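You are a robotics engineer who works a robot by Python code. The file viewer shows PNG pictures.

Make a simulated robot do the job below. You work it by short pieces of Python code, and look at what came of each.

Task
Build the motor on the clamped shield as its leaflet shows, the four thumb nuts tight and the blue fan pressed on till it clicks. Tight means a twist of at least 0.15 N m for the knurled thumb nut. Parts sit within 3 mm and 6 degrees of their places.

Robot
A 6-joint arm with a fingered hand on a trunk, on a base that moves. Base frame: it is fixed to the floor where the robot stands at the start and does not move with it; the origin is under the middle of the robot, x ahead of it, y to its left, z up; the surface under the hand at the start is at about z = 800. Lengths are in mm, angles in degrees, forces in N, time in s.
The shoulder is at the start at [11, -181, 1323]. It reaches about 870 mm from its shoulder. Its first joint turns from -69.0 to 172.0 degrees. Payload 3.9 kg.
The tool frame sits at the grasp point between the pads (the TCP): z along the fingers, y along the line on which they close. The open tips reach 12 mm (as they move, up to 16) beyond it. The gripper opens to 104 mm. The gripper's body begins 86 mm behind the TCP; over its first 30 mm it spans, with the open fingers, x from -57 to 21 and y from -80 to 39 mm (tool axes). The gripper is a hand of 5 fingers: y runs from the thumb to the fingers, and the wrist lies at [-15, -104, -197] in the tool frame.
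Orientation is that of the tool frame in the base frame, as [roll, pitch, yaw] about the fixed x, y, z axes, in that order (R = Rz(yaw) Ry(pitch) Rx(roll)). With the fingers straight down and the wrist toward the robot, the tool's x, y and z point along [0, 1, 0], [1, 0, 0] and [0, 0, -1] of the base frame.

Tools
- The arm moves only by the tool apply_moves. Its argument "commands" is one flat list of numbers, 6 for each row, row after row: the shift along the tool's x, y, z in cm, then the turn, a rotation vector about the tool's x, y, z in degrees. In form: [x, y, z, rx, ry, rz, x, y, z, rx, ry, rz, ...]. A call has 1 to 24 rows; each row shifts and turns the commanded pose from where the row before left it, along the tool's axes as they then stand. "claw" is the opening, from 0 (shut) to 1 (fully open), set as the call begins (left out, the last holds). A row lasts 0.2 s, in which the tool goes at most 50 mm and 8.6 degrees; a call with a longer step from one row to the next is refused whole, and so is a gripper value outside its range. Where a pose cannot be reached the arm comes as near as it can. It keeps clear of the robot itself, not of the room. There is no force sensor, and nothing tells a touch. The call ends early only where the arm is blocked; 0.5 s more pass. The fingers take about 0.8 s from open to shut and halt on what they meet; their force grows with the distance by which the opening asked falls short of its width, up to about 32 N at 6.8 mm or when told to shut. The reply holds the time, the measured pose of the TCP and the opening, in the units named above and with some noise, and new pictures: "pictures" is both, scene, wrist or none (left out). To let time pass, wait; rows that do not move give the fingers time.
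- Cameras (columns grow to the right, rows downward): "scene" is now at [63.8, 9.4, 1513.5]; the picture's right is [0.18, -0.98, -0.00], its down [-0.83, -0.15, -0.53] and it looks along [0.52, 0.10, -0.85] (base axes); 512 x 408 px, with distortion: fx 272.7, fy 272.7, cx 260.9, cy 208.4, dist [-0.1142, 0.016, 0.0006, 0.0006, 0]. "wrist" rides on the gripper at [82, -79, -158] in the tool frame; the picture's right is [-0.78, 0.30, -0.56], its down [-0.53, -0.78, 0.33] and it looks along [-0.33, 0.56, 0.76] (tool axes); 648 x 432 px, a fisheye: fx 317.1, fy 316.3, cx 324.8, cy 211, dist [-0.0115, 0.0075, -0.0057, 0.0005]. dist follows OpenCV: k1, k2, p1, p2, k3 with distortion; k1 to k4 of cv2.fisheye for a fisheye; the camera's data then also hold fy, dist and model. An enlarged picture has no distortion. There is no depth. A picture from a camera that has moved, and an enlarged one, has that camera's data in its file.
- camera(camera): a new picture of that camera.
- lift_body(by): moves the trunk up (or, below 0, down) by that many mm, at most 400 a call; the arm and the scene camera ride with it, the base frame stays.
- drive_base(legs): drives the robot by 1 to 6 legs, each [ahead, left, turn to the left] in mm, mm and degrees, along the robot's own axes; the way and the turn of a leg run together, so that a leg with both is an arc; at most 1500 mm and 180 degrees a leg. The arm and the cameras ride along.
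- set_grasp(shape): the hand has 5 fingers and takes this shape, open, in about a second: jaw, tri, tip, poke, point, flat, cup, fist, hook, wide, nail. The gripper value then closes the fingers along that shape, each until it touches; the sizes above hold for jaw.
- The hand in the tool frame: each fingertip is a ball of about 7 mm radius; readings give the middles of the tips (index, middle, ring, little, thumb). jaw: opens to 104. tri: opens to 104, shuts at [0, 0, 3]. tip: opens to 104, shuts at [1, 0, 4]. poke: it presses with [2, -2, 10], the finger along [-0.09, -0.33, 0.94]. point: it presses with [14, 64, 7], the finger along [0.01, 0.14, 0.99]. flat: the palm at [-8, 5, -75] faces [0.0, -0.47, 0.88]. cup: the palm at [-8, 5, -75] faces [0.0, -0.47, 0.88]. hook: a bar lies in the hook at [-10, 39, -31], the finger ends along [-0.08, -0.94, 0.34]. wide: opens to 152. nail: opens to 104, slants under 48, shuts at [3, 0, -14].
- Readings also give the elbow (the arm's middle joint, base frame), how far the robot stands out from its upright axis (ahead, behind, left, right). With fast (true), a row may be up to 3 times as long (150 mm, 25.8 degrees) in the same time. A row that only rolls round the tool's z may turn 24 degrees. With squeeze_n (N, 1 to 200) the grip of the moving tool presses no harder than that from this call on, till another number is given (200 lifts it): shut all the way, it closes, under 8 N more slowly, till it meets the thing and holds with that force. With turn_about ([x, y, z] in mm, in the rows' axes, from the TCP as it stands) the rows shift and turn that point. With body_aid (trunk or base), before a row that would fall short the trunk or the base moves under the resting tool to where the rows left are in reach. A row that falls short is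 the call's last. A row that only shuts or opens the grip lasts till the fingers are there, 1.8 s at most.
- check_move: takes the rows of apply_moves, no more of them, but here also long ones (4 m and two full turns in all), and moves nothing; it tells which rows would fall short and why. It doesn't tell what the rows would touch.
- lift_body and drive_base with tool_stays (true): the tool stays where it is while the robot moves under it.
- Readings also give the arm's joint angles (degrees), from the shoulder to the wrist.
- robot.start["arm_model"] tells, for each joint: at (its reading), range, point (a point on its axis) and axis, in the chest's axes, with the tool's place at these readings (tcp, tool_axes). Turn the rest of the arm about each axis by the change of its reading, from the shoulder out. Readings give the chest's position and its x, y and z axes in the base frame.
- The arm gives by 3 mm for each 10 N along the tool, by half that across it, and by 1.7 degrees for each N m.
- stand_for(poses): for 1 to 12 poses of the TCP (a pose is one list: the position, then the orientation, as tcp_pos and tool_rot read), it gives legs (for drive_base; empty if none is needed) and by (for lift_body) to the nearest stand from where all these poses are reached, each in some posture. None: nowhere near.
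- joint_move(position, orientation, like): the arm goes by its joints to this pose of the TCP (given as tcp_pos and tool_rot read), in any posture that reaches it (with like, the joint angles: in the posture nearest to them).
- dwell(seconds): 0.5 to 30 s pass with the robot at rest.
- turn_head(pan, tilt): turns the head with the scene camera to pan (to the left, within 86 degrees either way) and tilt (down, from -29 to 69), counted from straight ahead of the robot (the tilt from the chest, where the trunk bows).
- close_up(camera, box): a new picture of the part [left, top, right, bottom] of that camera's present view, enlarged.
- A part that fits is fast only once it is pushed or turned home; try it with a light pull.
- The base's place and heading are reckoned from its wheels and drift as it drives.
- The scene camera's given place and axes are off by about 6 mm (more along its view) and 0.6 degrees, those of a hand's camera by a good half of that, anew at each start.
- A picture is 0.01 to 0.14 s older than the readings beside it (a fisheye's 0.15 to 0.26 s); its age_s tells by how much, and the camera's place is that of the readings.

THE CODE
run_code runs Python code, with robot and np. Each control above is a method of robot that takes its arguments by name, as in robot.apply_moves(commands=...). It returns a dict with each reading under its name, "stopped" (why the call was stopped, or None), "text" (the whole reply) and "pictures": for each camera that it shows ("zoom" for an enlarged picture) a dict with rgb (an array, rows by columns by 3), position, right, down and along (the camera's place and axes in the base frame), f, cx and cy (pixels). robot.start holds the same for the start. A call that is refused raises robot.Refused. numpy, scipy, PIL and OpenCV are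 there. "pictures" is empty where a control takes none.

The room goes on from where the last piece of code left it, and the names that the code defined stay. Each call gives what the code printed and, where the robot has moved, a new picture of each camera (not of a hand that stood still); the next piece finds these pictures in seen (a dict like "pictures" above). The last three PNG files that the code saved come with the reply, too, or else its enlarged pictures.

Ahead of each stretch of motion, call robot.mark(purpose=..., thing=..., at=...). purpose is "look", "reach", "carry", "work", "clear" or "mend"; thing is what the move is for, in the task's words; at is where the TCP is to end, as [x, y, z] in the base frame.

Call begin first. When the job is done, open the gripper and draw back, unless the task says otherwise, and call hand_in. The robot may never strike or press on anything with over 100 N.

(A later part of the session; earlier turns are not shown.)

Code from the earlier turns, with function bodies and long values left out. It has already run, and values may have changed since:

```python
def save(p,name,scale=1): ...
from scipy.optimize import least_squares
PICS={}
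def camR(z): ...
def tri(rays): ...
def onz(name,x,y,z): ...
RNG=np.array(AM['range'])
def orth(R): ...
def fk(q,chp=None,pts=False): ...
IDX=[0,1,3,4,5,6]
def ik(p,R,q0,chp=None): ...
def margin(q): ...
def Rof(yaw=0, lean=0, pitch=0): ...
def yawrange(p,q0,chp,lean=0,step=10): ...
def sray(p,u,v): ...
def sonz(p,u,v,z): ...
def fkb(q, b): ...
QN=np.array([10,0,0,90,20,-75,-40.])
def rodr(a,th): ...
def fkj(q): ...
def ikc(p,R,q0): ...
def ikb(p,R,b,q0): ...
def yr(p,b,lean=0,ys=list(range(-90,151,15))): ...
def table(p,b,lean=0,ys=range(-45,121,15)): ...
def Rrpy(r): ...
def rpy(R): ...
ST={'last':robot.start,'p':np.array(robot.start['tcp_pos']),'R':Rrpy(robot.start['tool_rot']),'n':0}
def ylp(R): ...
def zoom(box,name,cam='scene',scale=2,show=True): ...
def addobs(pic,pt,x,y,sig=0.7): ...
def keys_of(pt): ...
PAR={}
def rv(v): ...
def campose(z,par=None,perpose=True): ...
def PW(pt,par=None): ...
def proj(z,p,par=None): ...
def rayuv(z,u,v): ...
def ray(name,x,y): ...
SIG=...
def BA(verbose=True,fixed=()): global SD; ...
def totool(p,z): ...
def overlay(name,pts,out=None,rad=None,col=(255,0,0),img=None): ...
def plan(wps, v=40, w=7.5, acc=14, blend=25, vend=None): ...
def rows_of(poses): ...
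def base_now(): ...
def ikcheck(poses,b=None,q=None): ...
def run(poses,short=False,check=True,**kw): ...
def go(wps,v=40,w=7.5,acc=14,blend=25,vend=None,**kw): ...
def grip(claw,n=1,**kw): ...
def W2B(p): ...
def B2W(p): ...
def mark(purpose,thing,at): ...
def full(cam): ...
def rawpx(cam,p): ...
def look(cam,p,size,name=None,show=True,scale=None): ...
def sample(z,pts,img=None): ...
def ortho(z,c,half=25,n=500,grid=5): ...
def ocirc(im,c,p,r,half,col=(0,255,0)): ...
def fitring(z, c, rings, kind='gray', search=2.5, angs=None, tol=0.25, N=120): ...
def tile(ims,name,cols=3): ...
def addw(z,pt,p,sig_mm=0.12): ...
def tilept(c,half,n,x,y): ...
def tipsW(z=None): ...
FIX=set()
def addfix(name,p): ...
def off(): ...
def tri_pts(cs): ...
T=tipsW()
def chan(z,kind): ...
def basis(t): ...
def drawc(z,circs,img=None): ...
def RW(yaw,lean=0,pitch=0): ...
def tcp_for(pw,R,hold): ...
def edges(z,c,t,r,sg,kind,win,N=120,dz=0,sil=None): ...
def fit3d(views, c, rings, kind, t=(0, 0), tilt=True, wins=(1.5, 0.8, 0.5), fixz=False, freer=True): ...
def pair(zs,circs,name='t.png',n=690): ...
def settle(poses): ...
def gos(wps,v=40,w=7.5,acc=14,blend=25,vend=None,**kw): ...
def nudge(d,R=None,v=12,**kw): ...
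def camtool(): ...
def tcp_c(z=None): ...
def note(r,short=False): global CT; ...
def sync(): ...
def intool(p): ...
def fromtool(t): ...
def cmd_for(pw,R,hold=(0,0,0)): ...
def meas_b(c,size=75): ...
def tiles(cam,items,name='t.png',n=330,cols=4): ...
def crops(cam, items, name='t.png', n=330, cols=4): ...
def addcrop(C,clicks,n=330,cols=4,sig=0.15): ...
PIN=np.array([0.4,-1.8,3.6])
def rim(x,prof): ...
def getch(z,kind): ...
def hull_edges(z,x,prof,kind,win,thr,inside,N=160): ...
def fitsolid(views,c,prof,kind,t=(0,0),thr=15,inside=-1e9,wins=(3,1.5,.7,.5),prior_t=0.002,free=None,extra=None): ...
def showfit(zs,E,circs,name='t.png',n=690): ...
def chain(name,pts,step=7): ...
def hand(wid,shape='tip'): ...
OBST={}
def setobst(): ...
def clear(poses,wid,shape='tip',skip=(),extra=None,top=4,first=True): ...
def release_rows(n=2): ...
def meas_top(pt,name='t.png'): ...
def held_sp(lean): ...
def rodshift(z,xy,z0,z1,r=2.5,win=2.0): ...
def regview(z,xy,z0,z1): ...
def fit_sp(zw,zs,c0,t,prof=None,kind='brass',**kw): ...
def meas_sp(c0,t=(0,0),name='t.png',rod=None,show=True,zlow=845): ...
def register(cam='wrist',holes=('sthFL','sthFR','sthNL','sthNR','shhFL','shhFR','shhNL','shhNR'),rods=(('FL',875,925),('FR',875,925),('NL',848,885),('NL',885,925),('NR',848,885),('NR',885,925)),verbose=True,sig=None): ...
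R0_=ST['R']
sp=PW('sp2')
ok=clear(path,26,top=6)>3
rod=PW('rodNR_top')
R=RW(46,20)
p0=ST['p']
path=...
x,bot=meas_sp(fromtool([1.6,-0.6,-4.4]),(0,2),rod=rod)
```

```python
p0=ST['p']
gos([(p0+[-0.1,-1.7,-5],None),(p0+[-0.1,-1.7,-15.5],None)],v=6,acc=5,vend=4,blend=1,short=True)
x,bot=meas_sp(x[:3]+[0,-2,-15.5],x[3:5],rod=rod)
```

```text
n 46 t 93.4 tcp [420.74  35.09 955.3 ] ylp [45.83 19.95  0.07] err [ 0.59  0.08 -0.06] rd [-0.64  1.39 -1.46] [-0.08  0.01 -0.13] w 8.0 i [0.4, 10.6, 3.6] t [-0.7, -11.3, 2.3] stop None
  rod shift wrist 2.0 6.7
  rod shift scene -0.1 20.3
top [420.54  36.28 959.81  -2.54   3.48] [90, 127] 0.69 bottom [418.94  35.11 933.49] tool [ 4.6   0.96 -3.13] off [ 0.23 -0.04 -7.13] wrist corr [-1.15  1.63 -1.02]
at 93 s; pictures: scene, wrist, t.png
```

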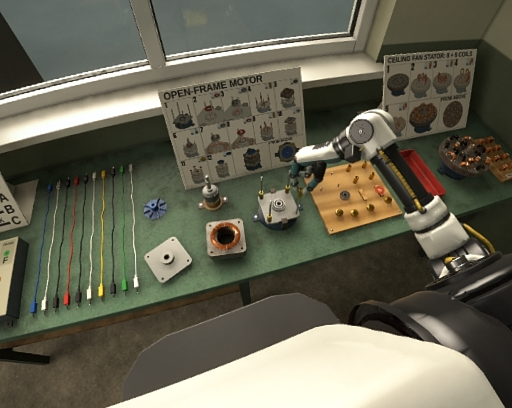

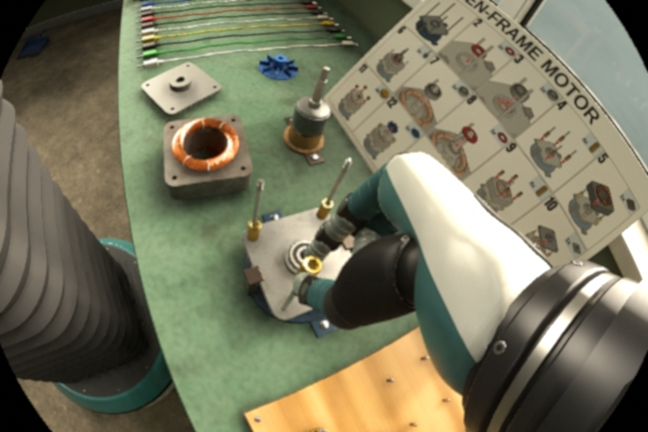

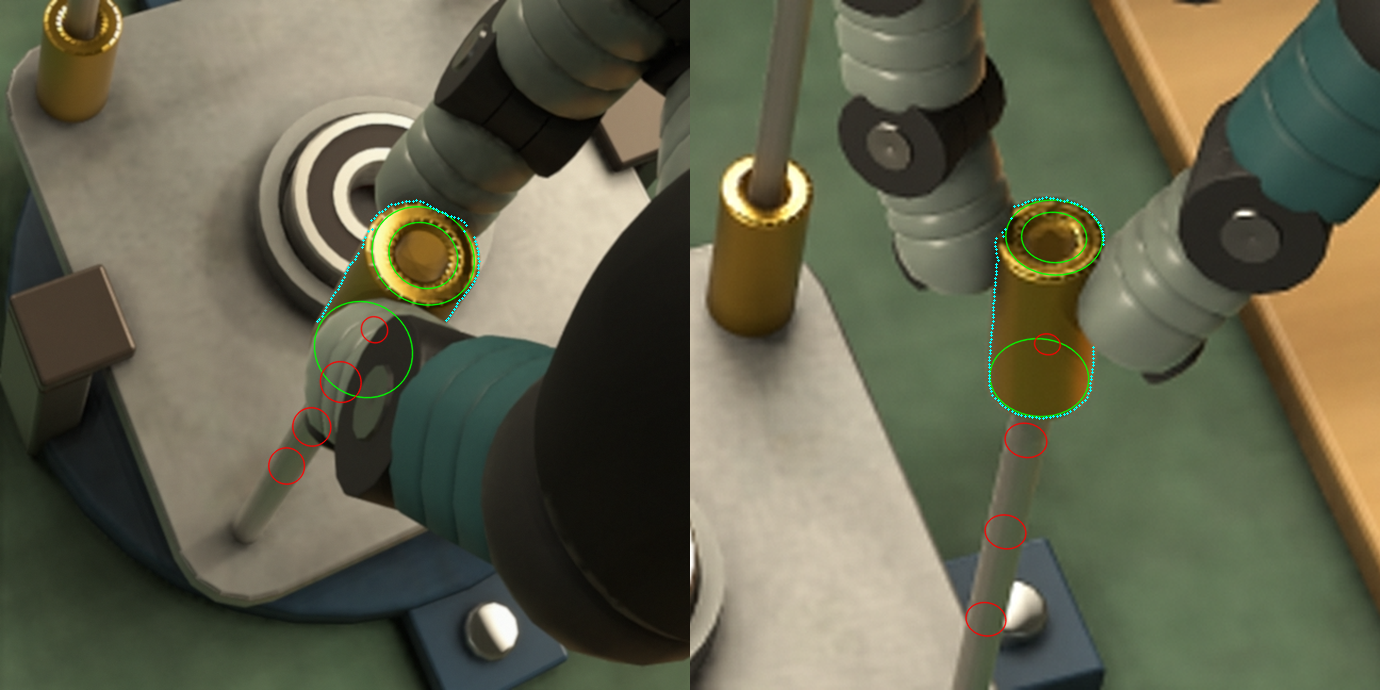

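```python
zst=look('wrist',[403,243,840],170,'w_st46',scale=1.6)
zs2=look('scene',[403,243,840],150,'s_st46',show=False)
p0=ST['p']; R=ST['R']
go([(p0+[-1.2,-0.8,-16],R),(p0+[-1.2,-0.8,-89.5],R)],v=20,acc=7,vend=5,blend=4,short=True)
OBST['spNR']=(*PW('rodNR_top')[:2],6,868.2)
stc=np.mean([PW('sth'+k) for k in('FL','FR','NL','NR')],0); print(stc)
b=base_now()
for bb in (b,(b[0],b[1],b[2],30),(b[0],b[1]+60,b[2],0),(b[0],b[1],b[2]+8,0)):
    print(np.round(bb))
    for p in ([403,243,855],[403,243,900],[403,235,950],[415,200,990],[420,180,1003],[459,75,1003],[459,75,910],[548,250,900],[530,220,1000],[459,75,1040]):
        print('  ',p,yr(np.array(p,float),bb))
```

```text
n 47 t 95.1 tcp [418.14  36.46 865.63] ylp [45.86 20.04  0.1 ] err [-0.81  2.25 -0.23] rd [-0.14  1.19  0.24] [-0.04  0.1  -0.09] w 7.3 i [0.4, 10.6, 3.6] t [-0.9, -12.1, 3.2] stop None
[402.87 243.44 844.72]
[ -5. 274.   5.   0.]
   [403, 243, 855] .........+####...
   [403, 243, 900] ..........###....
   [403, 235, 950] ..........#+.....
   [415, 200, 990] .........#+......
   [420, 180, 1003] ........##+......
   [459, 75, 1003] +###########+....
   [459, 75, 910] #############+...
   [548, 250, 900] .......+#######..
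   [530, 220, 1000] .......+####+....
   [459, 75, 1040] .###########.....
[ -5. 274.   5.  30.]
   [403, 243, 855] .........#####+..
   [403, 243, 900] .........+###+...
   [403, 235, 950] ..........##+....
   [415, 200, 990] ........+##+.....
   [420, 180, 1003] ........###+.....
   [459, 75, 1003] #############....
   [459, 75, 910] ##############...
   [548, 250, 900] ......+#######...
   [530, 220, 1000] .......+#####....
   [459, 75, 1040] .###########+....
[ -5. 334.   5.   0.]
   [403, 243, 855] .......######+...
   [403, 243, 900] .......+#####....
   [403, 235, 950] ........####.....
   [415, 200, 990] ......+#####.....
   [420, 180, 1003] .....+######.....
   [459, 75, 1003] .############....
   [459, 75, 910] #############+...
   [548, 250, 900] +++++##########..
   [530, 220, 1000] ++..+#######+....
   [459, 75, 1040] .+###########....
[ -5. 274.  13.   0.]
   [403, 243, 855] ........######...
   [403, 243, 900] ........+####+...
   [403, 235, 950] ........+###+....
   [415, 200, 990] .......+####+....
   [420, 180, 1003] ......+######....
   [459, 75, 1003] .+############...
   [459, 75, 910] ##############...
   [548, 250, 900] #++++###########.
   [530, 220, 1000] .+++++#######....
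   [459, 75, 1040] ..+###########...
at 95 s; pictures: scene, wrist, w_st46.png
```

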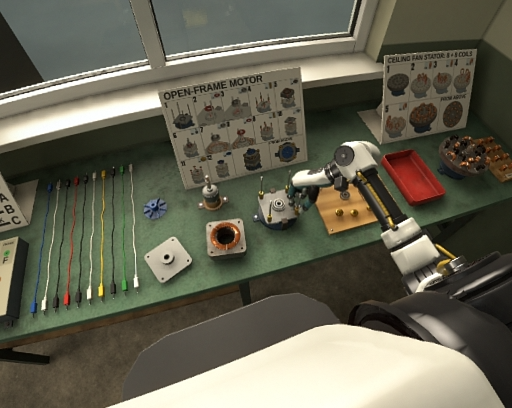

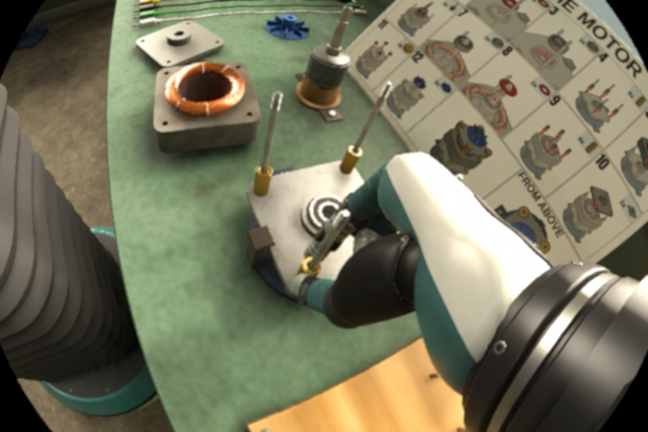

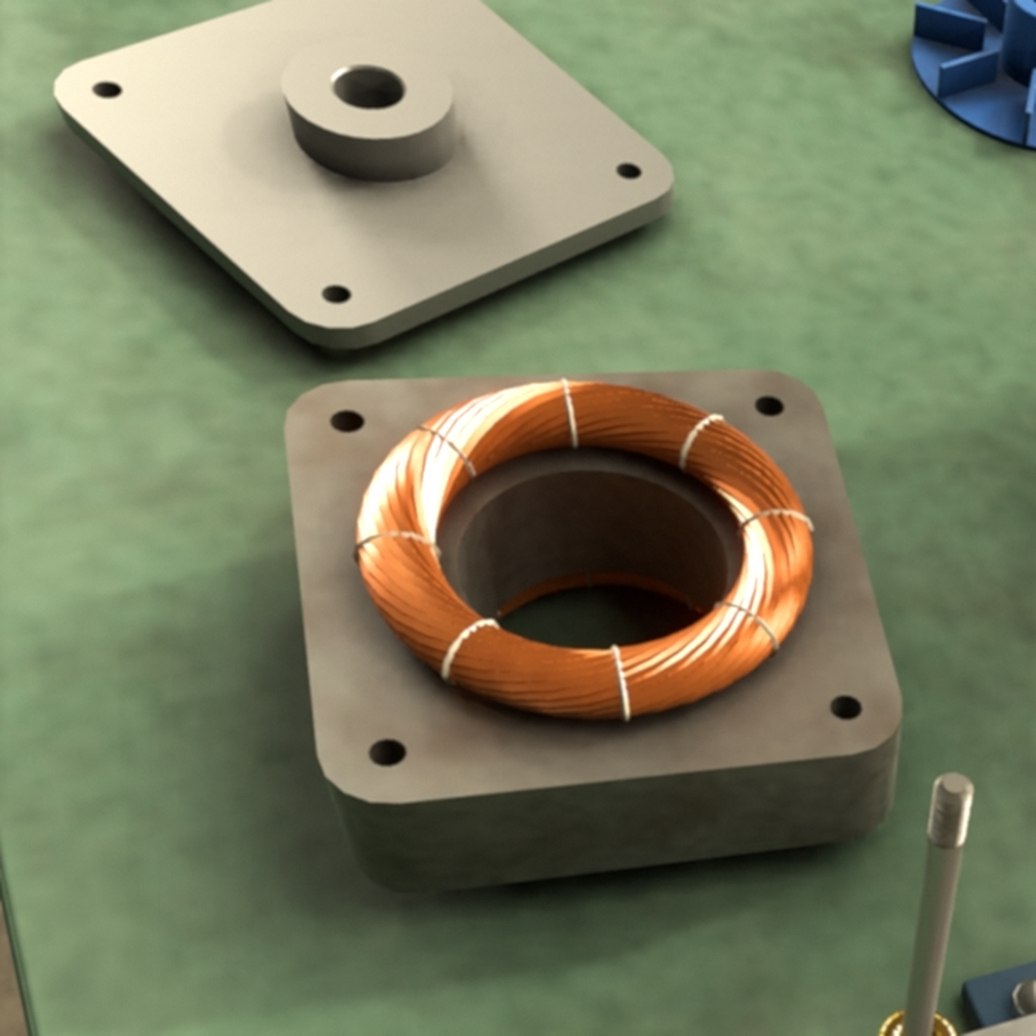

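```python
for k,z in PICS.items(): z['name']=k
for k,x,y in [('sthNL',346,421),('sthFL',769,406),('sthNR',387,752),('sthFR',845,707),('shhNL',106,90),('shhFR',628,171),('shhNR',336,294),('hub',368,86),('rodNL_top',953,783)]: addobs('w_st46',k,x,y,0.7)
for h in('sthFL','sthFR','sthNL','sthNR'):
    c,rs,q=fitring(PICS['s_st46'],PW(h),[(2.9,1)],'log'); addw(PICS['s_st46'],h,c)
SIG['p:wrist']=[.7,.7,.7,.12,.12,.12]; PAR['p:wrist:46']=np.zeros(6)
BA(False,FIX)
stc=np.mean([PW('sth'+k) for k in('FL','FR','NL','NR')],0); print(stc,PW('hub'),PW('shhNR'),PW('rodFL_top'),PW('rodFL_b'))
def torus(Ro,a,b=None): return [(Ro-a+a*np.cos(t),(b or a)*np.sin(t)) for t in np.radians(np.arange(-60,91,15))]
V=[PICS[n] for n in('w_st46','w_st8','s_stator','s_st46')]
y=np.array([40,6.5,5.])
for win in(3,1.5,1):
    x0=np.r_[stc+[0,0,y[2]],0,0]; E=[(z,)+hull_edges(z,x0,torus(y[0],y[1]),'brass',win,10,30) for z in V]
    def f(y):
        P3=rim(np.r_[stc+[0,0,y[2]],0,0],torus(y[0],y[1])); return np.concatenate([((e*n).sum(1)-(n@proj(z,P3).T).max(1))/k for z,e,n,k in E])
    s=least_squares(f,y,loss='cauchy',f_scale=.3); y=s.x; print(y,np.std(s.fun),len(s.fun))
im=ortho(PICS['w_st46'],stc,70,690,10); im2=ortho(PICS['w_st8'],stc,70,690,10); tile([im,im2],'t.png',2)
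for nm,xy in [('edge near',(600,778)),('edge bottom',(600,870)),('bore far top',(590,470)),('bore far bot',(590,572))]: print(nm,onz('w_st46',*xy,stc[2])-stc, ray('w_st46',*xy)[1])
```

```text
BA rms 0.45 worst [('w1_ba', 'sp1', np.float64(2.0)), ('s_b8', 'sp1', np.float64(1.7)), ('w23_79', 'rodNR_b', np.float64(1.6)), ('w1_base', 'rodNL_b', np.float64(1.6))]
   m:scene [-4.19  2.41  9.42  0.5  -0.02 -0.81] +- [1.36 1.13 2.04 0.07 0.1  0.13]
   m:wrist [ 5.41 -0.12 -1.16 -0.08  0.1   0.23] +- [0.69 0.65 1.14 0.09 0.09 0.13]
   s:1 [ 1.15 -1.91  0.01] +- [0.64 0.64 0.06]
[402.91 242.87 843.53] [396.54 408.95 825.81] [376.15 356.6  813.65] [498.83 114.49 939.63] [498.83 114.49 841.23]
[40.43  6.16  5.25] 0.7944749195244492 617
[40.45  6.16  5.29] 0.3666802013405641 589
[40.46  6.16  5.29] 0.3069114895103929 585
edge near [-12.7  -49.16   0.  ] [ 0.1   0.57 -0.82]
edge bottom [-18.  -68.2   0. ] [ 0.09  0.53 -0.84]
bore far top [ 5.63 23.63  0.  ] [ 0.13  0.68 -0.72]
bore far bot [-1.42 -1.94  0.  ] [ 0.12  0.65 -0.75]
at 95 s; pictures: t.png
```

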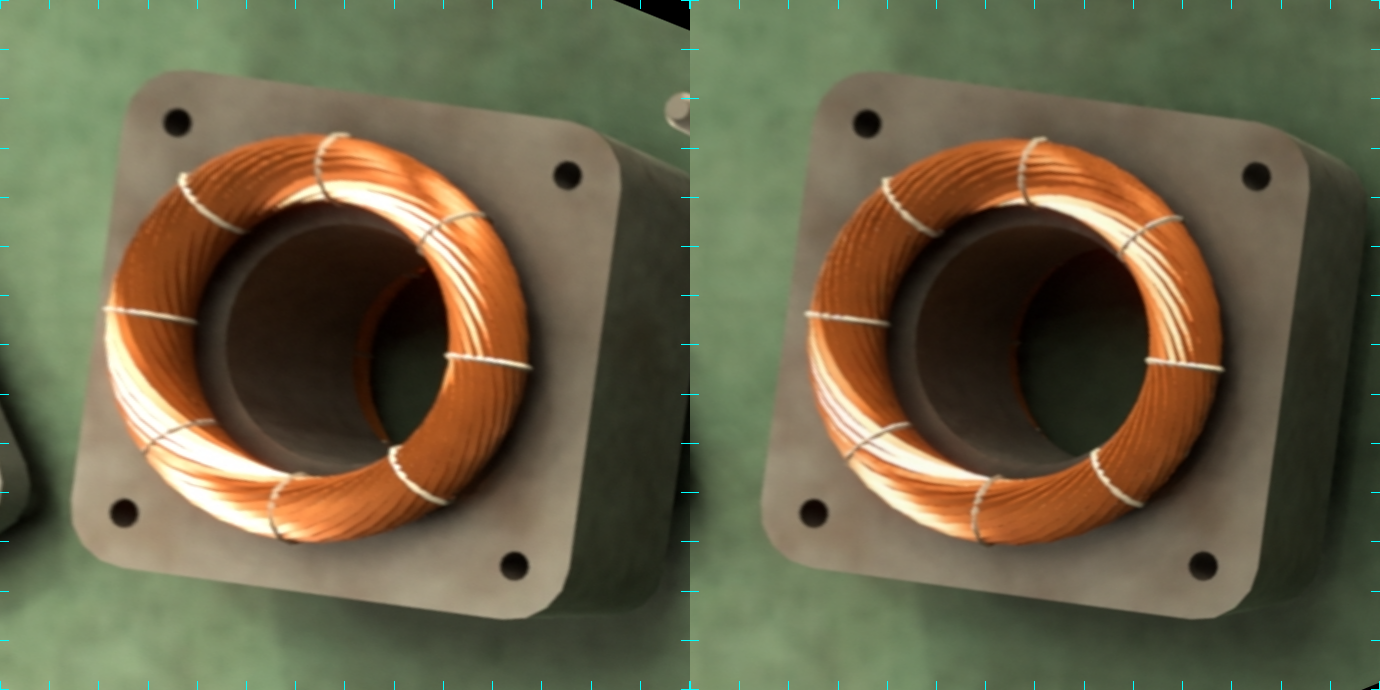

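```python
setobst(); b=base_now()
for p in ([403,243,855],[410,243,890],[430,238,930],[445,225,970],[455,205,995],[458,185,1000],[458,140,1000],[458,75,1000],[458,75,905]):
    s=''
    for yaw in(55,60,65,70,75,82,90):
        q,e,sv=ikb(W2B(p),RW(yaw),b,QN); s+=' %d:%5.1f(j%d)'%(yaw,margin(q),1+min(IDX,key=lambda i:min(q[i]-RNG[i,0],RNG[i,1]-q[i])))
    print(p,s)
zs=look('scene',[548,250,880],190,'s_rot')
zw=look('wrist',[548,250,880],190,'w_rot')
```

```text
[403, 243, 855]  55:  5.2(j2) 60:  6.7(j2) 65:  8.0(j2) 70:  9.2(j2) 75: 10.2(j2) 82: 11.3(j2) 90: 10.7(j6)
[410, 243, 890]  55:  4.0(j2) 60:  5.6(j2) 65:  7.1(j2) 70:  8.4(j2) 75:  9.5(j2) 82:  9.4(j6) 90:  5.6(j6)
[430, 238, 930]  55:  5.1(j2) 60:  6.8(j2) 65:  8.3(j2) 70:  9.6(j6) 75:  7.4(j6) 82:  4.4(j6) 90:  0.9(j6)
[445, 225, 970]  55:  8.1(j2) 60:  8.0(j6) 65:  6.1(j6) 70:  4.2(j6) 75:  2.3(j6) 82: -0.3(j6) 90: -3.5(j6)
[455, 205, 995]  55:  6.2(j6) 60:  4.7(j6) 65:  3.1(j6) 70:  1.5(j6) 75: -0.1(j6) 82: -2.6(j6) 90: -5.6(j6)
[458, 185, 1000]  55:  6.0(j6) 60:  4.6(j6) 65:  3.3(j6) 70:  1.8(j6) 75:  0.3(j6) 82: -2.2(j6) 90: -5.3(j6)
[458, 140, 1000]  55:  9.0(j6) 60:  8.1(j6) 65:  6.9(j6) 70:  5.4(j6) 75:  3.7(j6) 82:  1.0(j6) 90: -2.7(j6)
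[458, 75, 1000]  55: 18.6(j6) 60: 17.3(j6) 65: 15.6(j6) 70: 13.5(j6) 75: 11.1(j6) 82:  7.3(j6) 90:  2.5(j6)
[458, 75, 905]  55: 28.3(j6) 60: 26.4(j6) 65: 24.2(j6) 70: 21.7(j6) 75: 19.0(j6) 82: 15.0(j6) 90: 10.1(j6)
at 95 s; pictures: s_rot.png, w_rot.png
```

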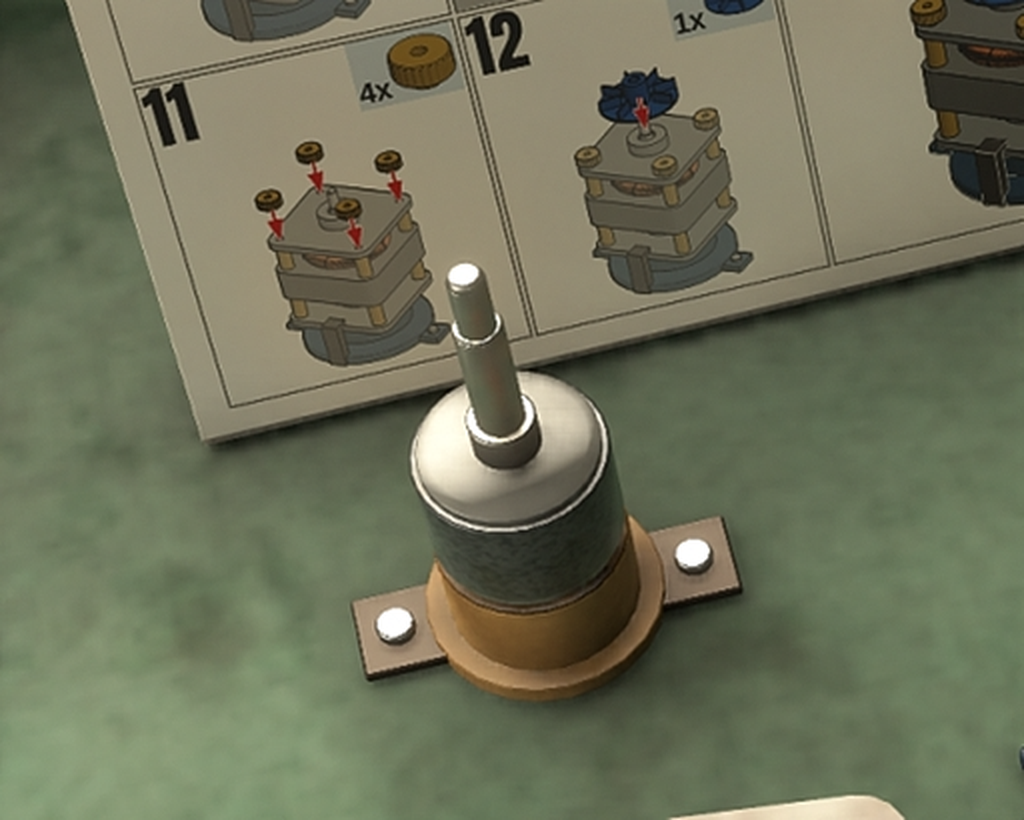

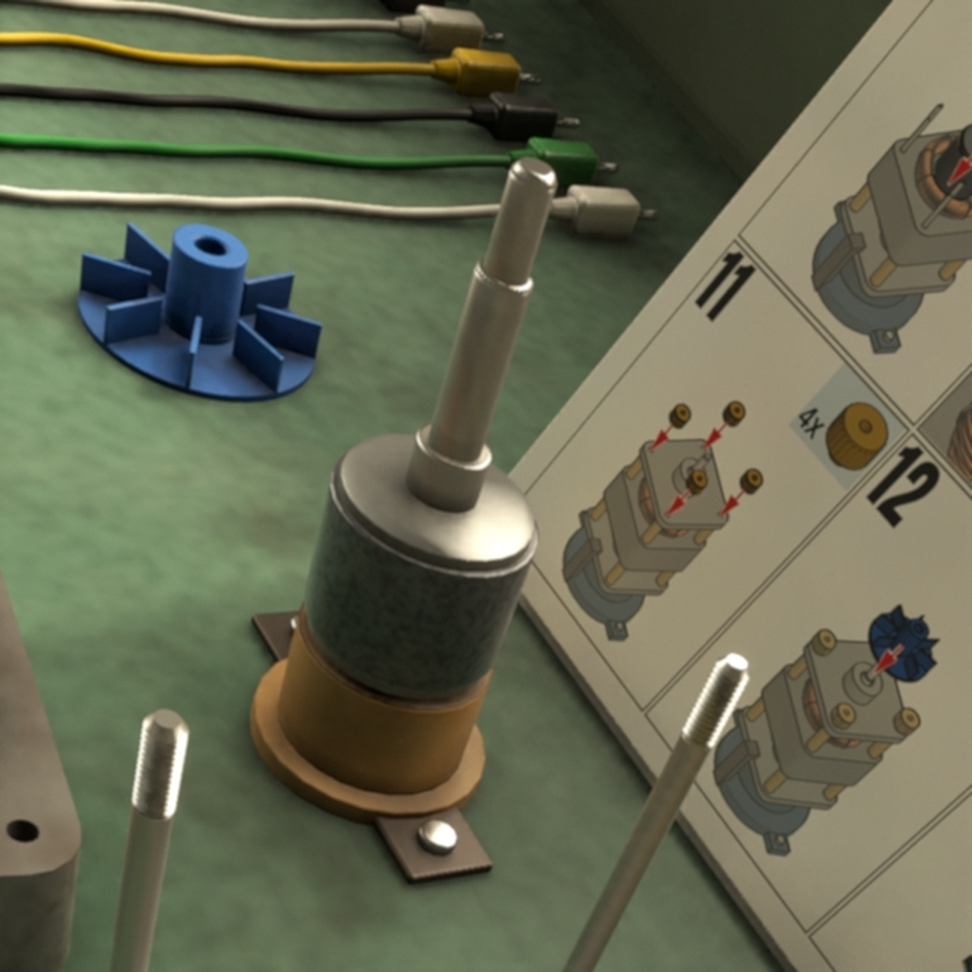

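```python
for k,z in PICS.items(): z['name']=k
for k,x,y in [('rodNL_top',163,719),('rodFL_top',733,662),('sthFR',22,829),('shaft',533,170),('step',505,275),('collar',453,451),('rtop',435,502),('fan',209,245),('rscrew',437,836)]: addobs('w_rot',k,x,y,1.0)
for k,x,y in [('shaft',463,274),('step',477,328),('collar',502,419),('rtop',510,448),('rscrew',692,554)]: addobs('s_rot',k,x,y,1.0)
for k,x,y in [('shaft',728,296),('step',738,346),('collar',760,437),('rtop',767,469),('fan',202,386),('rscrew',931,629)]: addobs('s_rotor',k,x,y,1.0)
PAR['p:wrist:47']=np.zeros(6); BA(False,FIX)
for k in('shaft','step','collar','rtop','fan','rscrew','rodFL_top','rodFL_b'): print(k,PW(k))
setobst(); sh=PW('shaft'); OBST['shaft']=(sh[0],sh[1],6,sh[2]); OBST['rotor']=(sh[0],sh[1],23,PW('rtop')[2])
stc=np.mean([PW('sth'+k) for k in('FL','FR','NL','NR')],0); OBST['stator']=(stc[0],stc[1],41,stc[2]+11.5);OBST['stack']=(stc[0],stc[1],64,stc[2])
p0=ST['p'];R0_=ST['R']; R=RW(70)
path=plan([(p0+[2,-2,102],R0_),(cmd_for(np.array([432,120,972]),R),RW(55,8)),(cmd_for(np.array([425,215,945]),R),RW(66)),(cmd_for(stc+[0,0,62],R),R)],v=38,acc=10,blend=[12,35,25,0],vend=9)
ok=clear(path,28,top=6)>3; print(ikcheck(path))
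mark('clear','spacer',p0+[2,-2,100])
run([(p0+[0,0,-.3],R0_)],claw=0.26,short=True)
if ok:
    mark('reach','stator',cmd_for(stc+[0,0,11],R))
    run(path,short=True)
    note(robot.set_grasp(shape='tri'))
```

```text
BA rms 0.46 worst [('w1_ba', 'sp1', np.float64(2.0)), ('w23_79', 'rodNR_b', np.float64(1.7)), ('s_b8', 'sp1', np.float64(1.7)), ('w_rot', 'rodFL_top', np.float64(1.6))]
   m:scene [-4.32  3.09  7.43  0.51 -0.06 -0.9 ] +- [1.34 1.11 1.97 0.07 0.1  0.12]
   m:wrist [ 5.61 -0.72 -2.21 -0.02  0.08  0.15] +- [0.67 0.63 1.1  0.09 0.08 0.12]
   s:1 [ 0.9  -1.74  0.02] +- [0.62 0.63 0.06]
shaft [548.66 255.68 930.42]
step [548.8  255.64 912.35]
collar [548.68 255.38 877.59]
rtop [547.87 255.17 866.31]
fan [576.04 434.06 824.88]
rscrew [548.7  217.78 805.51]
rodFL_top [498.14 115.4  939.79]
rodFL_b [498.14 115.4  841.19]
clear [('spNR', (7.0, 'index', 0.0)), ('rodNR', (9.8, 'middle', 0.0)), ('rodNL', (15.2, 'thumb', 0.6)), ('rodFR', (16.1, 'ring', 0.0)), ('seat', (16.3, 'index', 0.0)), ('plate', (20.7, 'index', 0.0))]
{'margin': np.float64(7.1), 'sing': 68, 'err': np.float64(0.0), 'dq': np.float64(11.6), 'q': array([   8.,  -16.,    0.,  113.,   18., -103.,  -58.])}
n 48 t 96.5 tcp [417.56  36.41 865.46] ylp [45.9  19.95  0.02] err [-1.38  2.2  -0.09] rd [ 1.06  1.19 -0.36] [-0.05 -0.02 -0.08] w 26.2 i [-0.6, 21.2, 3.6] t [-0.4, -22.3, 2.3] stop None
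n 49 t 99.0 tcp [423.19 209.   944.24] ylp [65.18  0.86 -0.11] err [ 21.55 -36.24  37.63] rd [ 21.16 -36.94  37.29] [ 0.43  0.75 -4.8 ] w 26.1 i [-0.6, 21.2, 3.6] t [-0.4, -22.3, 2.3] stop None
   EXTRA ["out of reach, approached as far as the arm can: row 10 (row 10: the arm would meet the robot's body; short by 11.0 mm and 2.0 degrees)"]
n 50 t 99.9 tcp [423.17 209.5  943.93] ylp [65.1   0.97 -0.21] err [ 21.52 -35.74  37.32] rd [ 20.96 -37.04  37.69] [ 0.57  0.82 -4.89] w 101.1 i [7.9, 58.8, 3.3] t [0.3, -58.3, 3.0] stop None
   q [11.6, -9.1, 0.0, 116.7, 24.1, -107.3, -48.1] tips [[-9.6, 54.1, 3.8], [-25.5, -7.0, -54.8], [-35.8, -8.4, -62.3]] base [-4.8, 274.0, 4.8] chest [-29.2, 268.3, 1322.5]
at 100 s; pictures: scene, wrist
```

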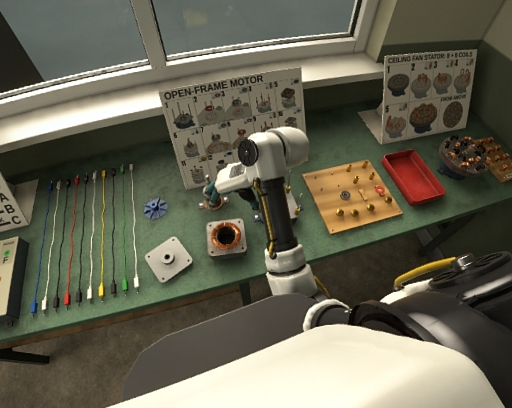

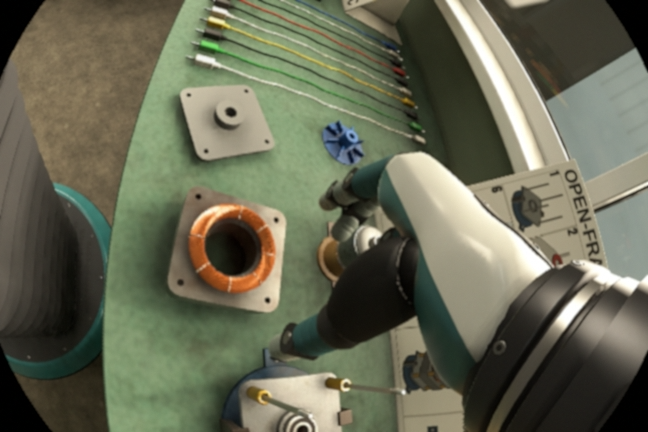

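```python
sync()
RNG[1,0]=-9
def mq(p,yaw,b,lean=0,q0=QN):
    q,e,s=ikb(np.array(p,float),Rof(yaw,lean),b,q0); return (round(min(margin(q),(s-15)/2),0) if e<.5 else -99)
need=[('st',[403,243,855],[70]),('stU',[430,236,935],[65]),('stH',[455,185,1002],[60,70]),('asm',[458,75,1002],[78]),('rot',[548,255,890],[60,75,90]),('rotH',[520,200,1030],[50,60,70]),('asmH',[458,75,1030],[60,75]),('brg2',[452,-143,822],[30,45]),('w2',[438,-260,822],[45,60]),('w2H',[438,-240,880],[45,60]),('sp4',[543,-260,834],[-30,-15,0]),('sp8',[493,-260,834],[-15,0,15])]
print(' '*22,*['%5s'%n[0] for n in need])
for b in [(-5,274,13,0),(-5,274,18,0),(-5,300,10,0),(-5,300,15,0),(-5,330,10,0),(-5,360,5,0),(-5,400,5,0),(-5,370,10,0),(20,300,12,0),(-30,300,12,0),(-5,240,22,0)]:
    print('%-22s'%str(b),*['%5.0f'%max(mq(p,y,b) for y in ys) for n,p,ys in need])
```

```text
st   stU   stH   asm   rot  rotH  asmH  brg2    w2   w2H   sp4   sp8
(-5, 274, 13, 0)           5     7    11    20    11    10    17    21     8    10    24    17
(-5, 274, 18, 0)          12    15    18     7    18    14    -2    15     8     7    21    12
(-5, 300, 10, 0)           7     9    11    23    11    10    20    21   -99    11    21    18
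(-5, 300, 15, 0)          14    18    19    12    17    14     7    18    -3     8    20    13
(-5, 330, 10, 0)          14    16    17    21    15    12    17    19   -99     5    14    15
(-5, 360, 5, 0)           14    14    13    17    12    11    20    19   -99   -99   -99     9
(-5, 400, 5, 0)           23    18    20    19    17    14    20    11   -99   -99   -99   -99
(-5, 370, 10, 0)          24    21    22    17    20    17    14    16   -99   -99   -99     8
(20, 300, 12, 0)           8    11    14    14    13    10     9    19     5     8    22    14
(-30, 300, 12, 0)         11    13    14    24    14    13    21    19   -99     9    16    17
(-5, 240, 22, 0)           9    13    16    -4    18    14   -99     3    10    -4    20     4
at 100 s; pictures: none, as the robot has not moved
```

```python
def run(poses,short=True,check=True,**kw):
    if check:
        c=ikcheck(poses)
        if c['err']>.5 or c['margin']<0.5 or c['sing']<12: raise Exception('ik %s'%c)
    n=len(poses); parts=int(np.ceil(n/24)); sz=int(np.ceil(n/parts))
    for i in range(0,n,sz):
        ch=poses[i:i+sz]; rows=rows_of(ch); cm=[float(round(x,5)) for row in rows for x in row]
        if check:
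            t=robot.check_move(commands=cm)['text']
            if 'short' in t and 'no row' not in t and 'none' not in t: raise Exception('check_move: '+t)
        r=robot.apply_moves(commands=cm,**kw)
        ST['p'],ST['R']=ch[-1]
        note(r,short)
        if r['stopped'] or 'out of reach' in r['text']: sync(); raise Exception('STOPPED - resynced: %s'%r['stopped'])
    return r
print(robot.check_move(commands=[0,0,-1,0,0,0])['text'])
mark('reach','stator',cmd_for(stc+[0,0,11],R))
r=robot.drive_base(legs=[[0,0,10]],tool_stays=True); ST['stand']=2; PAR['s:2']=PAR['s:1'].copy(); note(r); sync()
C1=crops('scene',[('rodFL_top',9),('rodFR_top',9),('rodNL_top',9),('rodNR_top',9),('sthNL',9),('sthFL',9),('shhNL',9),('shhFL',9),('fan',12),('shaft',12),('n1',14),('sp4' if False else 'sp3',10)],'t2.png')
```

```text
every row is in reach
fingertips at the last pose, as now bent (base frame): [[440.0, 264.0, 952.0], [454.0, 253.0, 950.0], [443.0, 191.0, 1009.0], [453.0, 185.0, 1016.0], [399.0, 155.0, 952.0]]
n 51 t 101.8 tcp [422.31 207.07 945.05] ylp [65.11  1.02 -0.21] err [-0.86 -2.43  1.12] rd [-1.97 -2.7   0.77] [0.02 0.04 0.01] w 103.9 i [9.2, 58.6, 3.0] t [0.0, -59.5, 1.5] stop None
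   q [3.9, 8.3, 0.0, 125.2, 36.5, -99.5, -33.0] tips [[-9.6, 59.6, 3.9], [-25.5, -7.0, -54.8], [-35.8, -8.4, -62.3]] base [1.3, 277.5, 14.7] chest [-27.8, 262.6, 1323.3]
at 102 s; pictures: scene, wrist, t2.png
```

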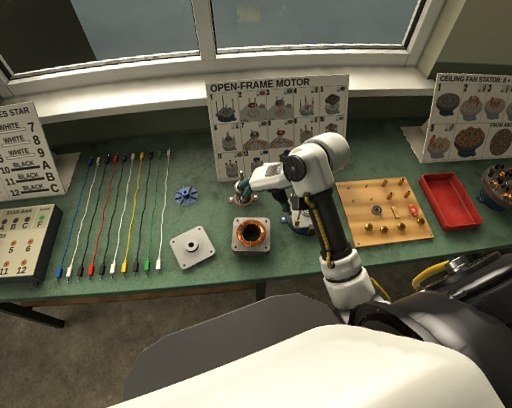

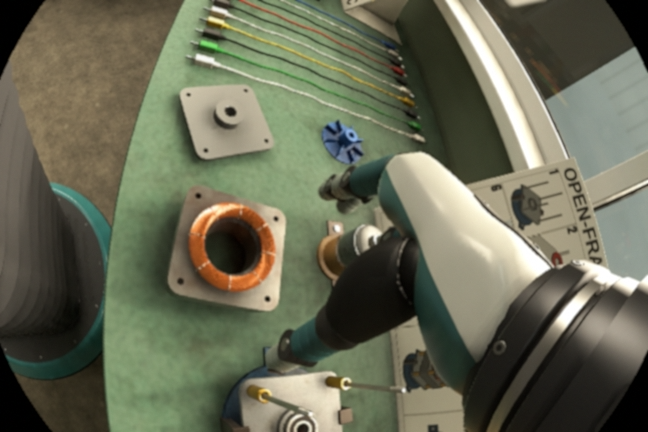

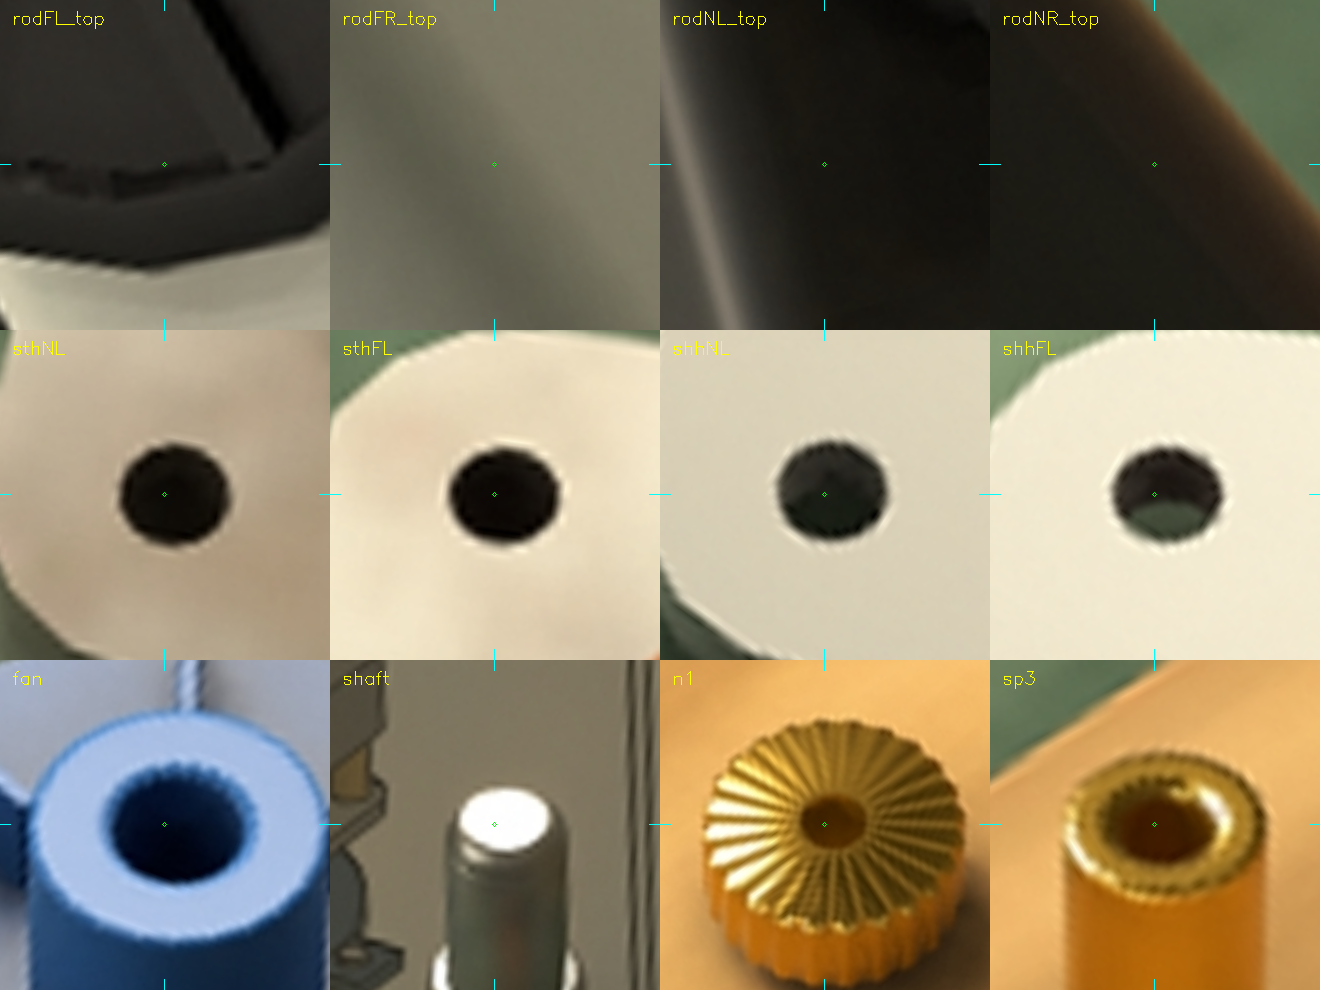

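```python
addcrop(C1,[(174,494),(504,496),(832,491),(1167,495),(179,823),(505,820),(833,822),(1164,824)])
def autoholes(cam,names,r=2.9):
    for h in names:
        p=PW(h); z=look(cam,p,40 if cam=='wrist' else 80,show=False)
        if z is None: continue
        try: c,rs,q=fitring(z,p,[(r,1)],'log',search=3)
        except Exception: continue
        if q>0.7 and abs(rs[0]-r)<.4: addw(z,h,c,0.12)
HS=['sthFL','sthFR','sthNL','sthNR'];HH=['shhFL','shhFR','shhNL','shhNR']
autoholes('wrist',HS+HH);autoholes('scene',['sthFR','sthNR','shhFR','shhNR'])
BA(False,FIX); setobst()
stc=np.mean([PW(k) for k in HS],0); print(stc,PW('rodFL_top'))
R=RW(70); BIAS=np.array([-0.3,0.5,-0.7])
tg=cmd_for(stc+[0,0,11.0],R)
path=plan([(tg+[3,-4,45],R),(tg,R)],v=24,acc=9,vend=4,blend=20)
clear(path,92,'tri'); print(ikcheck(path))
run(settle(path),claw=0.9,short=False)
zw=look('wrist',stc,150,'w_a',show=False);zs=look('scene',stc,150,'s_a',show=False)
T=tipsW(); pair([zw,zs],[(stc+[0,0,5.3],40.5)]+[(T[i],7,(0,0),(255,0,0)) for i in(0,1,4)])
```

```text
BA rms 0.45 worst [('w1_ba', 'sp1', np.float64(2.1)), ('w23_79', 'rodNR_b', np.float64(1.7)), ('s_b8', 'sp1', np.float64(1.7)), ('w_rot', 'sthFR', np.float64(1.5))]
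   m:scene [-4.13  3.37  7.21  0.52 -0.08 -0.94] +- [1.21 1.05 1.87 0.06 0.09 0.11]
   m:wrist [ 5.57 -0.66 -2.09 -0.    0.07  0.14] +- [0.66 0.62 1.08 0.08 0.08 0.11]
   s:1 [ 0.79 -1.73  0.02] +- [0.59 0.6  0.06]
   s:2 [ 1.06 -1.12  0.06] +- [0.85 0.89 0.07]
[401.65 244.06 843.43] [498.04 115.54 939.68]
clear [('stack', (0.1, 'index', 0.94)), ('stator', (3.0, 'thumb', 0.94)), ('rodNL', (39.8, 'thumb', 0.0)), ('spNL', (68.8, 'thumb', 0.29))]
{'margin': np.float64(7.8), 'sing': 62, 'err': np.float64(0.0), 'dq': np.float64(5.1), 'q': array([ -2.,  -1.,   0., 115.,  28., -89., -50.])}
Traceback (most recent call last):
  File "code76", line 18, in <module>
    run(settle(path),claw=0.9,short=False)
    ~~~^^^^^^^^^^^^^^^^^^^^^^^^^^^^^^^^^^^
  File "code75", line 11, in run
    if 'short' in t and 'no row' not in t and 'none' not in t: raise Exception('check_move: '+t)
                                                               ^^^^^^^^^^^^^^^^^^^^^^^^^^^^^^^^^
Exception: check_move: would fall short: row 4, 5, 6, 7, 8 (row 4: the arm would meet the robot's body; short by 14.0 mm and 1.0 degrees; another posture of the arm reaches the last pose; with body_aid the robot looks for a place from which the rows are in reach)
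fingertips at the last pose, as now bent (base frame): [[413.0, 303.0, 852.0], [430.0, 297.0, 851.0], [422.0, 229.0, 910.0], [432.0, 224.0, 917.0], [381.0, 189.0, 853.0]]
at 102 s; pictures: scene, wrist, 347_zoom.png, 348_zoom.png, 349_zoom.png
```

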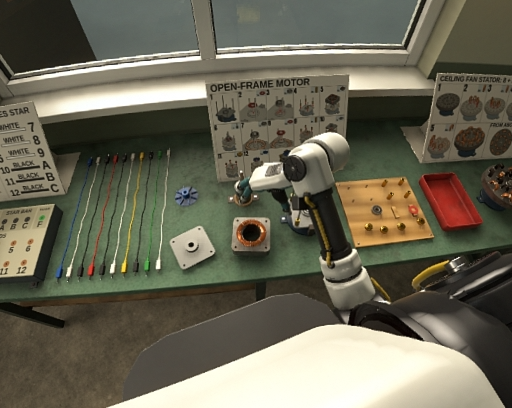

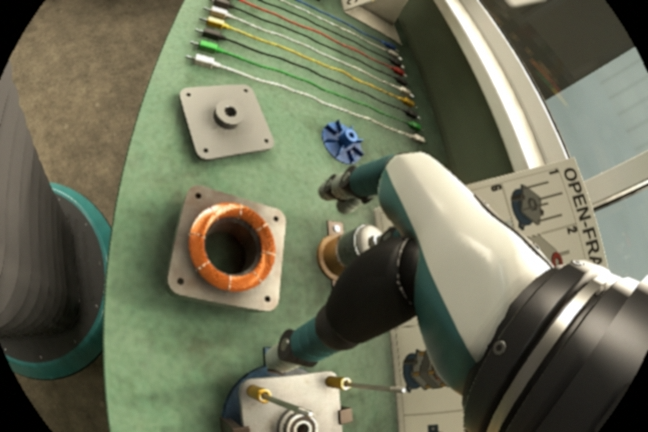

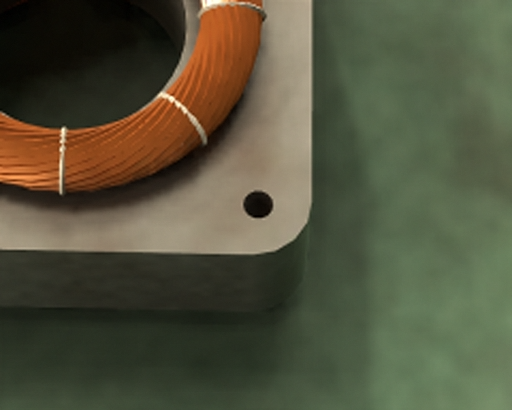

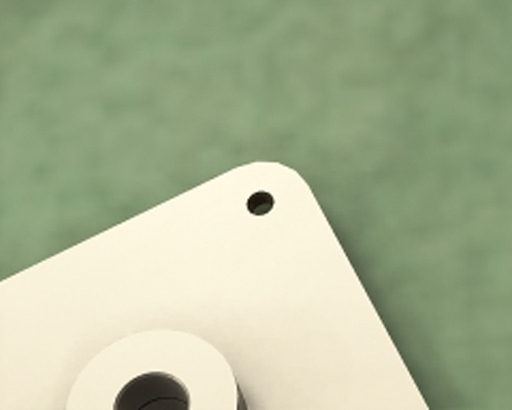

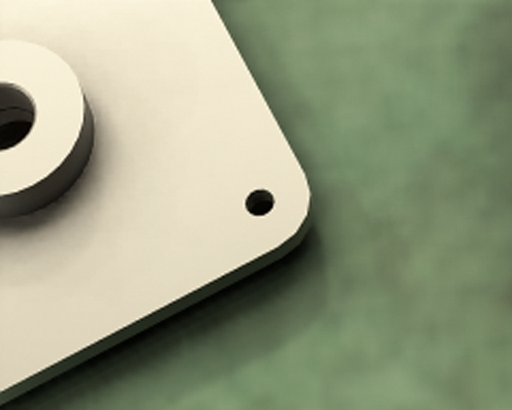

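```python
def oracle(p,R):
    rows=rows_of([(np.array(p,float),R)])
    t=robot.check_move(commands=[float(x) for x in rows[0]])['text']; return t.startswith('every row'),t.split('\n')[0]
b=base_now(); print(b)
for j1 in(-25,-15,-8,0,8,16,24,35):
    s=''
    for j4 in (90,115):
        lo,hi=-23,25
        for it in range(6):
            m=(lo+hi)/2; p,R=fkb(np.array([j1,m,0,j4,30,-85,-45.]),b)
            if oracle(p,R)[0]: hi=m
            else: lo=m
        s+='  j4=%d: j2min %.1f'%(j4,hi)
    print('j1',j1,s)
```

```text
(1.3, 278.0, 15.0, 1.3999999999998636)
j1 -25   j4=90: j2min 11.5  j4=115: j2min 2.5
j1 -15   j4=90: j2min 2.5  j4=115: j2min 3.2
j1 -8   j4=90: j2min 1.8  j4=115: j2min 3.2
j1 0   j4=90: j2min 1.0  j4=115: j2min 1.0
j1 8   j4=90: j2min -3.5  j4=115: j2min -7.2
j1 16   j4=90: j2min -8.0  j4=115: j2min -7.2
j1 24   j4=90: j2min -10.2  j4=115: j2min -9.5
j1 35   j4=90: j2min -13.2  j4=115: j2min -12.5
at 102 s; pictures: scene, wrist
```

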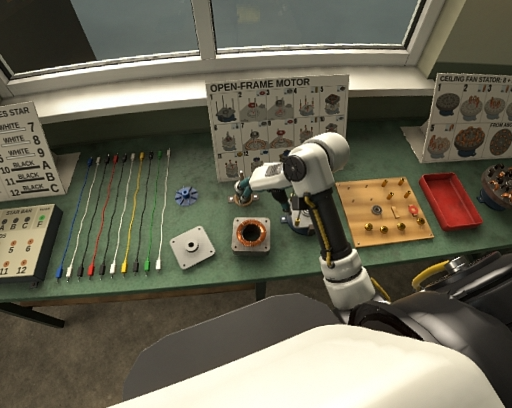

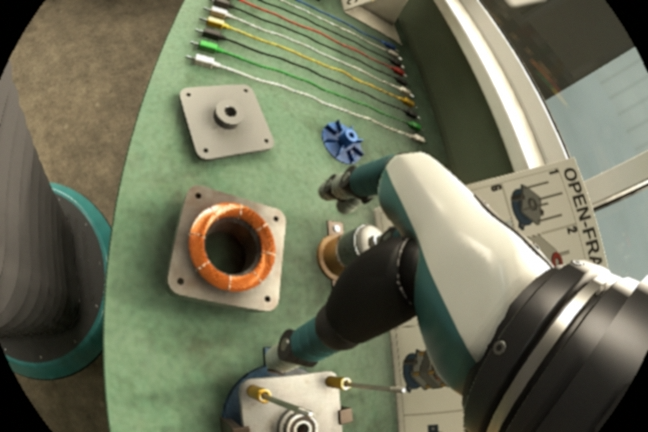

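```python
RNG[1,0]=-23
def j2min(j1): return np.interp(j1,[-40,-25,-15,-8,0,8,16,24,35,60],[12,8,3.2,3.2,1.2,-3.5,-7.2,-9.5,-12.5,-16])
def margin(q): return min(min(min(q[i]-RNG[i,0],RNG[i,1]-q[i]) for i in IDX),q[1]-j2min(q[0]))
for p in ([402,244,854],[405,243,880],[425,238,925],[445,222,975],[455,190,1001],[458,140,1002],[458,75,1002],[458,75,908]):
    s=''
    for yaw in(65,70,74,78,82,86,90):
        q,e,sv=ikb(W2B(p),RW(yaw),b,QN); s+='  %d:%5.1f%s'%(yaw,margin(q),'ok' if oracle(W2B(p),RW(yaw))[0] else '--')
    print(p,s)
```

```text
[402, 244, 854]   65: -4.8--  70: -3.0--  74: -1.8--  78: -0.7--  82:  0.6ok  86:  1.8ok  90:  2.8ok
[405, 243, 880]   65: -4.1--  70: -2.3--  74: -0.9--  78:  0.6ok  82:  2.0ok  86:  3.2ok  90:  4.3ok
[425, 238, 925]   65:  1.3ok  70:  3.5ok  74:  5.2ok  78:  6.7ok  82:  8.1ok  86:  9.2ok  90:  7.4ok
[445, 222, 975]   65: 11.3ok  70: 10.3ok  74:  9.4ok  78:  8.3ok  82:  7.0ok  86:  5.5ok  90:  3.9ok
[455, 190, 1001]   65: 13.7ok  70: 13.0ok  74: 12.1ok  78: 11.0ok  82:  9.6ok  86:  8.0ok  90:  6.2ok
[458, 140, 1002]   65: 18.0ok  70: 19.7ok  74: 21.1ok  78: 22.0ok  82: 19.9ok  86: 17.5ok  90: 14.9ok
[458, 75, 1002]   65: 20.5ok  70: 22.4ok  74: 23.9ok  78: 25.5ok  82: 27.1ok  86: 28.7ok  90: 27.3ok
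[458, 75, 908]   65: 30.1ok  70: 31.8ok  74: 33.3ok  78: 34.8ok  82: 33.6ok  86: 30.4ok  90: 27.0ok
at 102 s; pictures: scene, wrist
```

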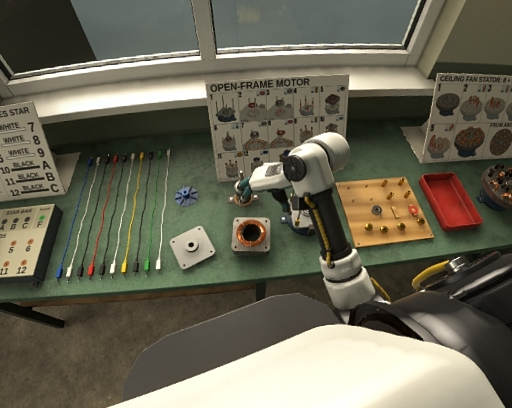

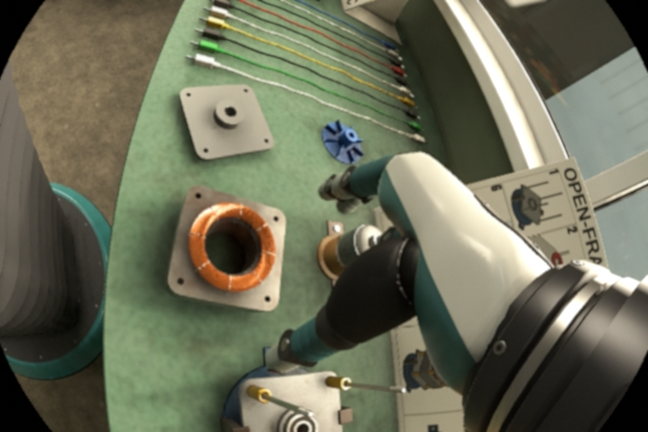

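```python
R=RW(83)
tg=cmd_for(stc+[0,0,11.0],R)
path=plan([(tg+[4,-6,50],R),(tg,R)],v=24,acc=9,vend=4,blend=20)
clear(path,92,'tri'); print(ikcheck(path))
run(settle(path),claw=0.9,short=False)
zw=look('wrist',stc,150,'w_a',show=False);zs=look('scene',stc,150,'s_a',show=False)
T=tipsW(); pair([zw,zs],[(stc+[0,0,5.3],40.5)]+[(T[i],7,(0,0),(255,0,0)) for i in(0,1,4)])
```

```text
clear [('stack', (0.1, 'index', 0.94)), ('stator', (3.0, 'thumb', 0.94)), ('rodNL', (38.5, 'thumb', 0.0)), ('spNL', (62.2, 'thumb', 0.67))]
{'margin': np.float64(1.0), 'sing': 62, 'err': np.float64(0.0), 'dq': np.float64(8.5), 'q': array([  1.,   1.,   0., 112.,  35., -96., -59.])}
n 52 t 103.9 tcp [400.73 245.35 854.96] ylp [82.83 -0.11 -0.01] err [-0.33  0.63 -0.17] rd [ 0.33  0.47 -0.23] [-0.   -0.11 -0.11] w 92.0 i [8.8, 54.1, 3.7] t [0.0, -54.0, 3.3] stop None
   q [2.2, -1.0, 0.0, 111.2, 33.1, -96.3, -59.6] tips [[-8.8, 53.7, 3.8], [-25.2, -7.0, -55.7], [-36.8, -8.1, -62.1]] base [1.3, 277.5, 14.7] chest [-27.2, 263.4, 1322.8]
at 104 s; pictures: scene, wrist, t.png
```

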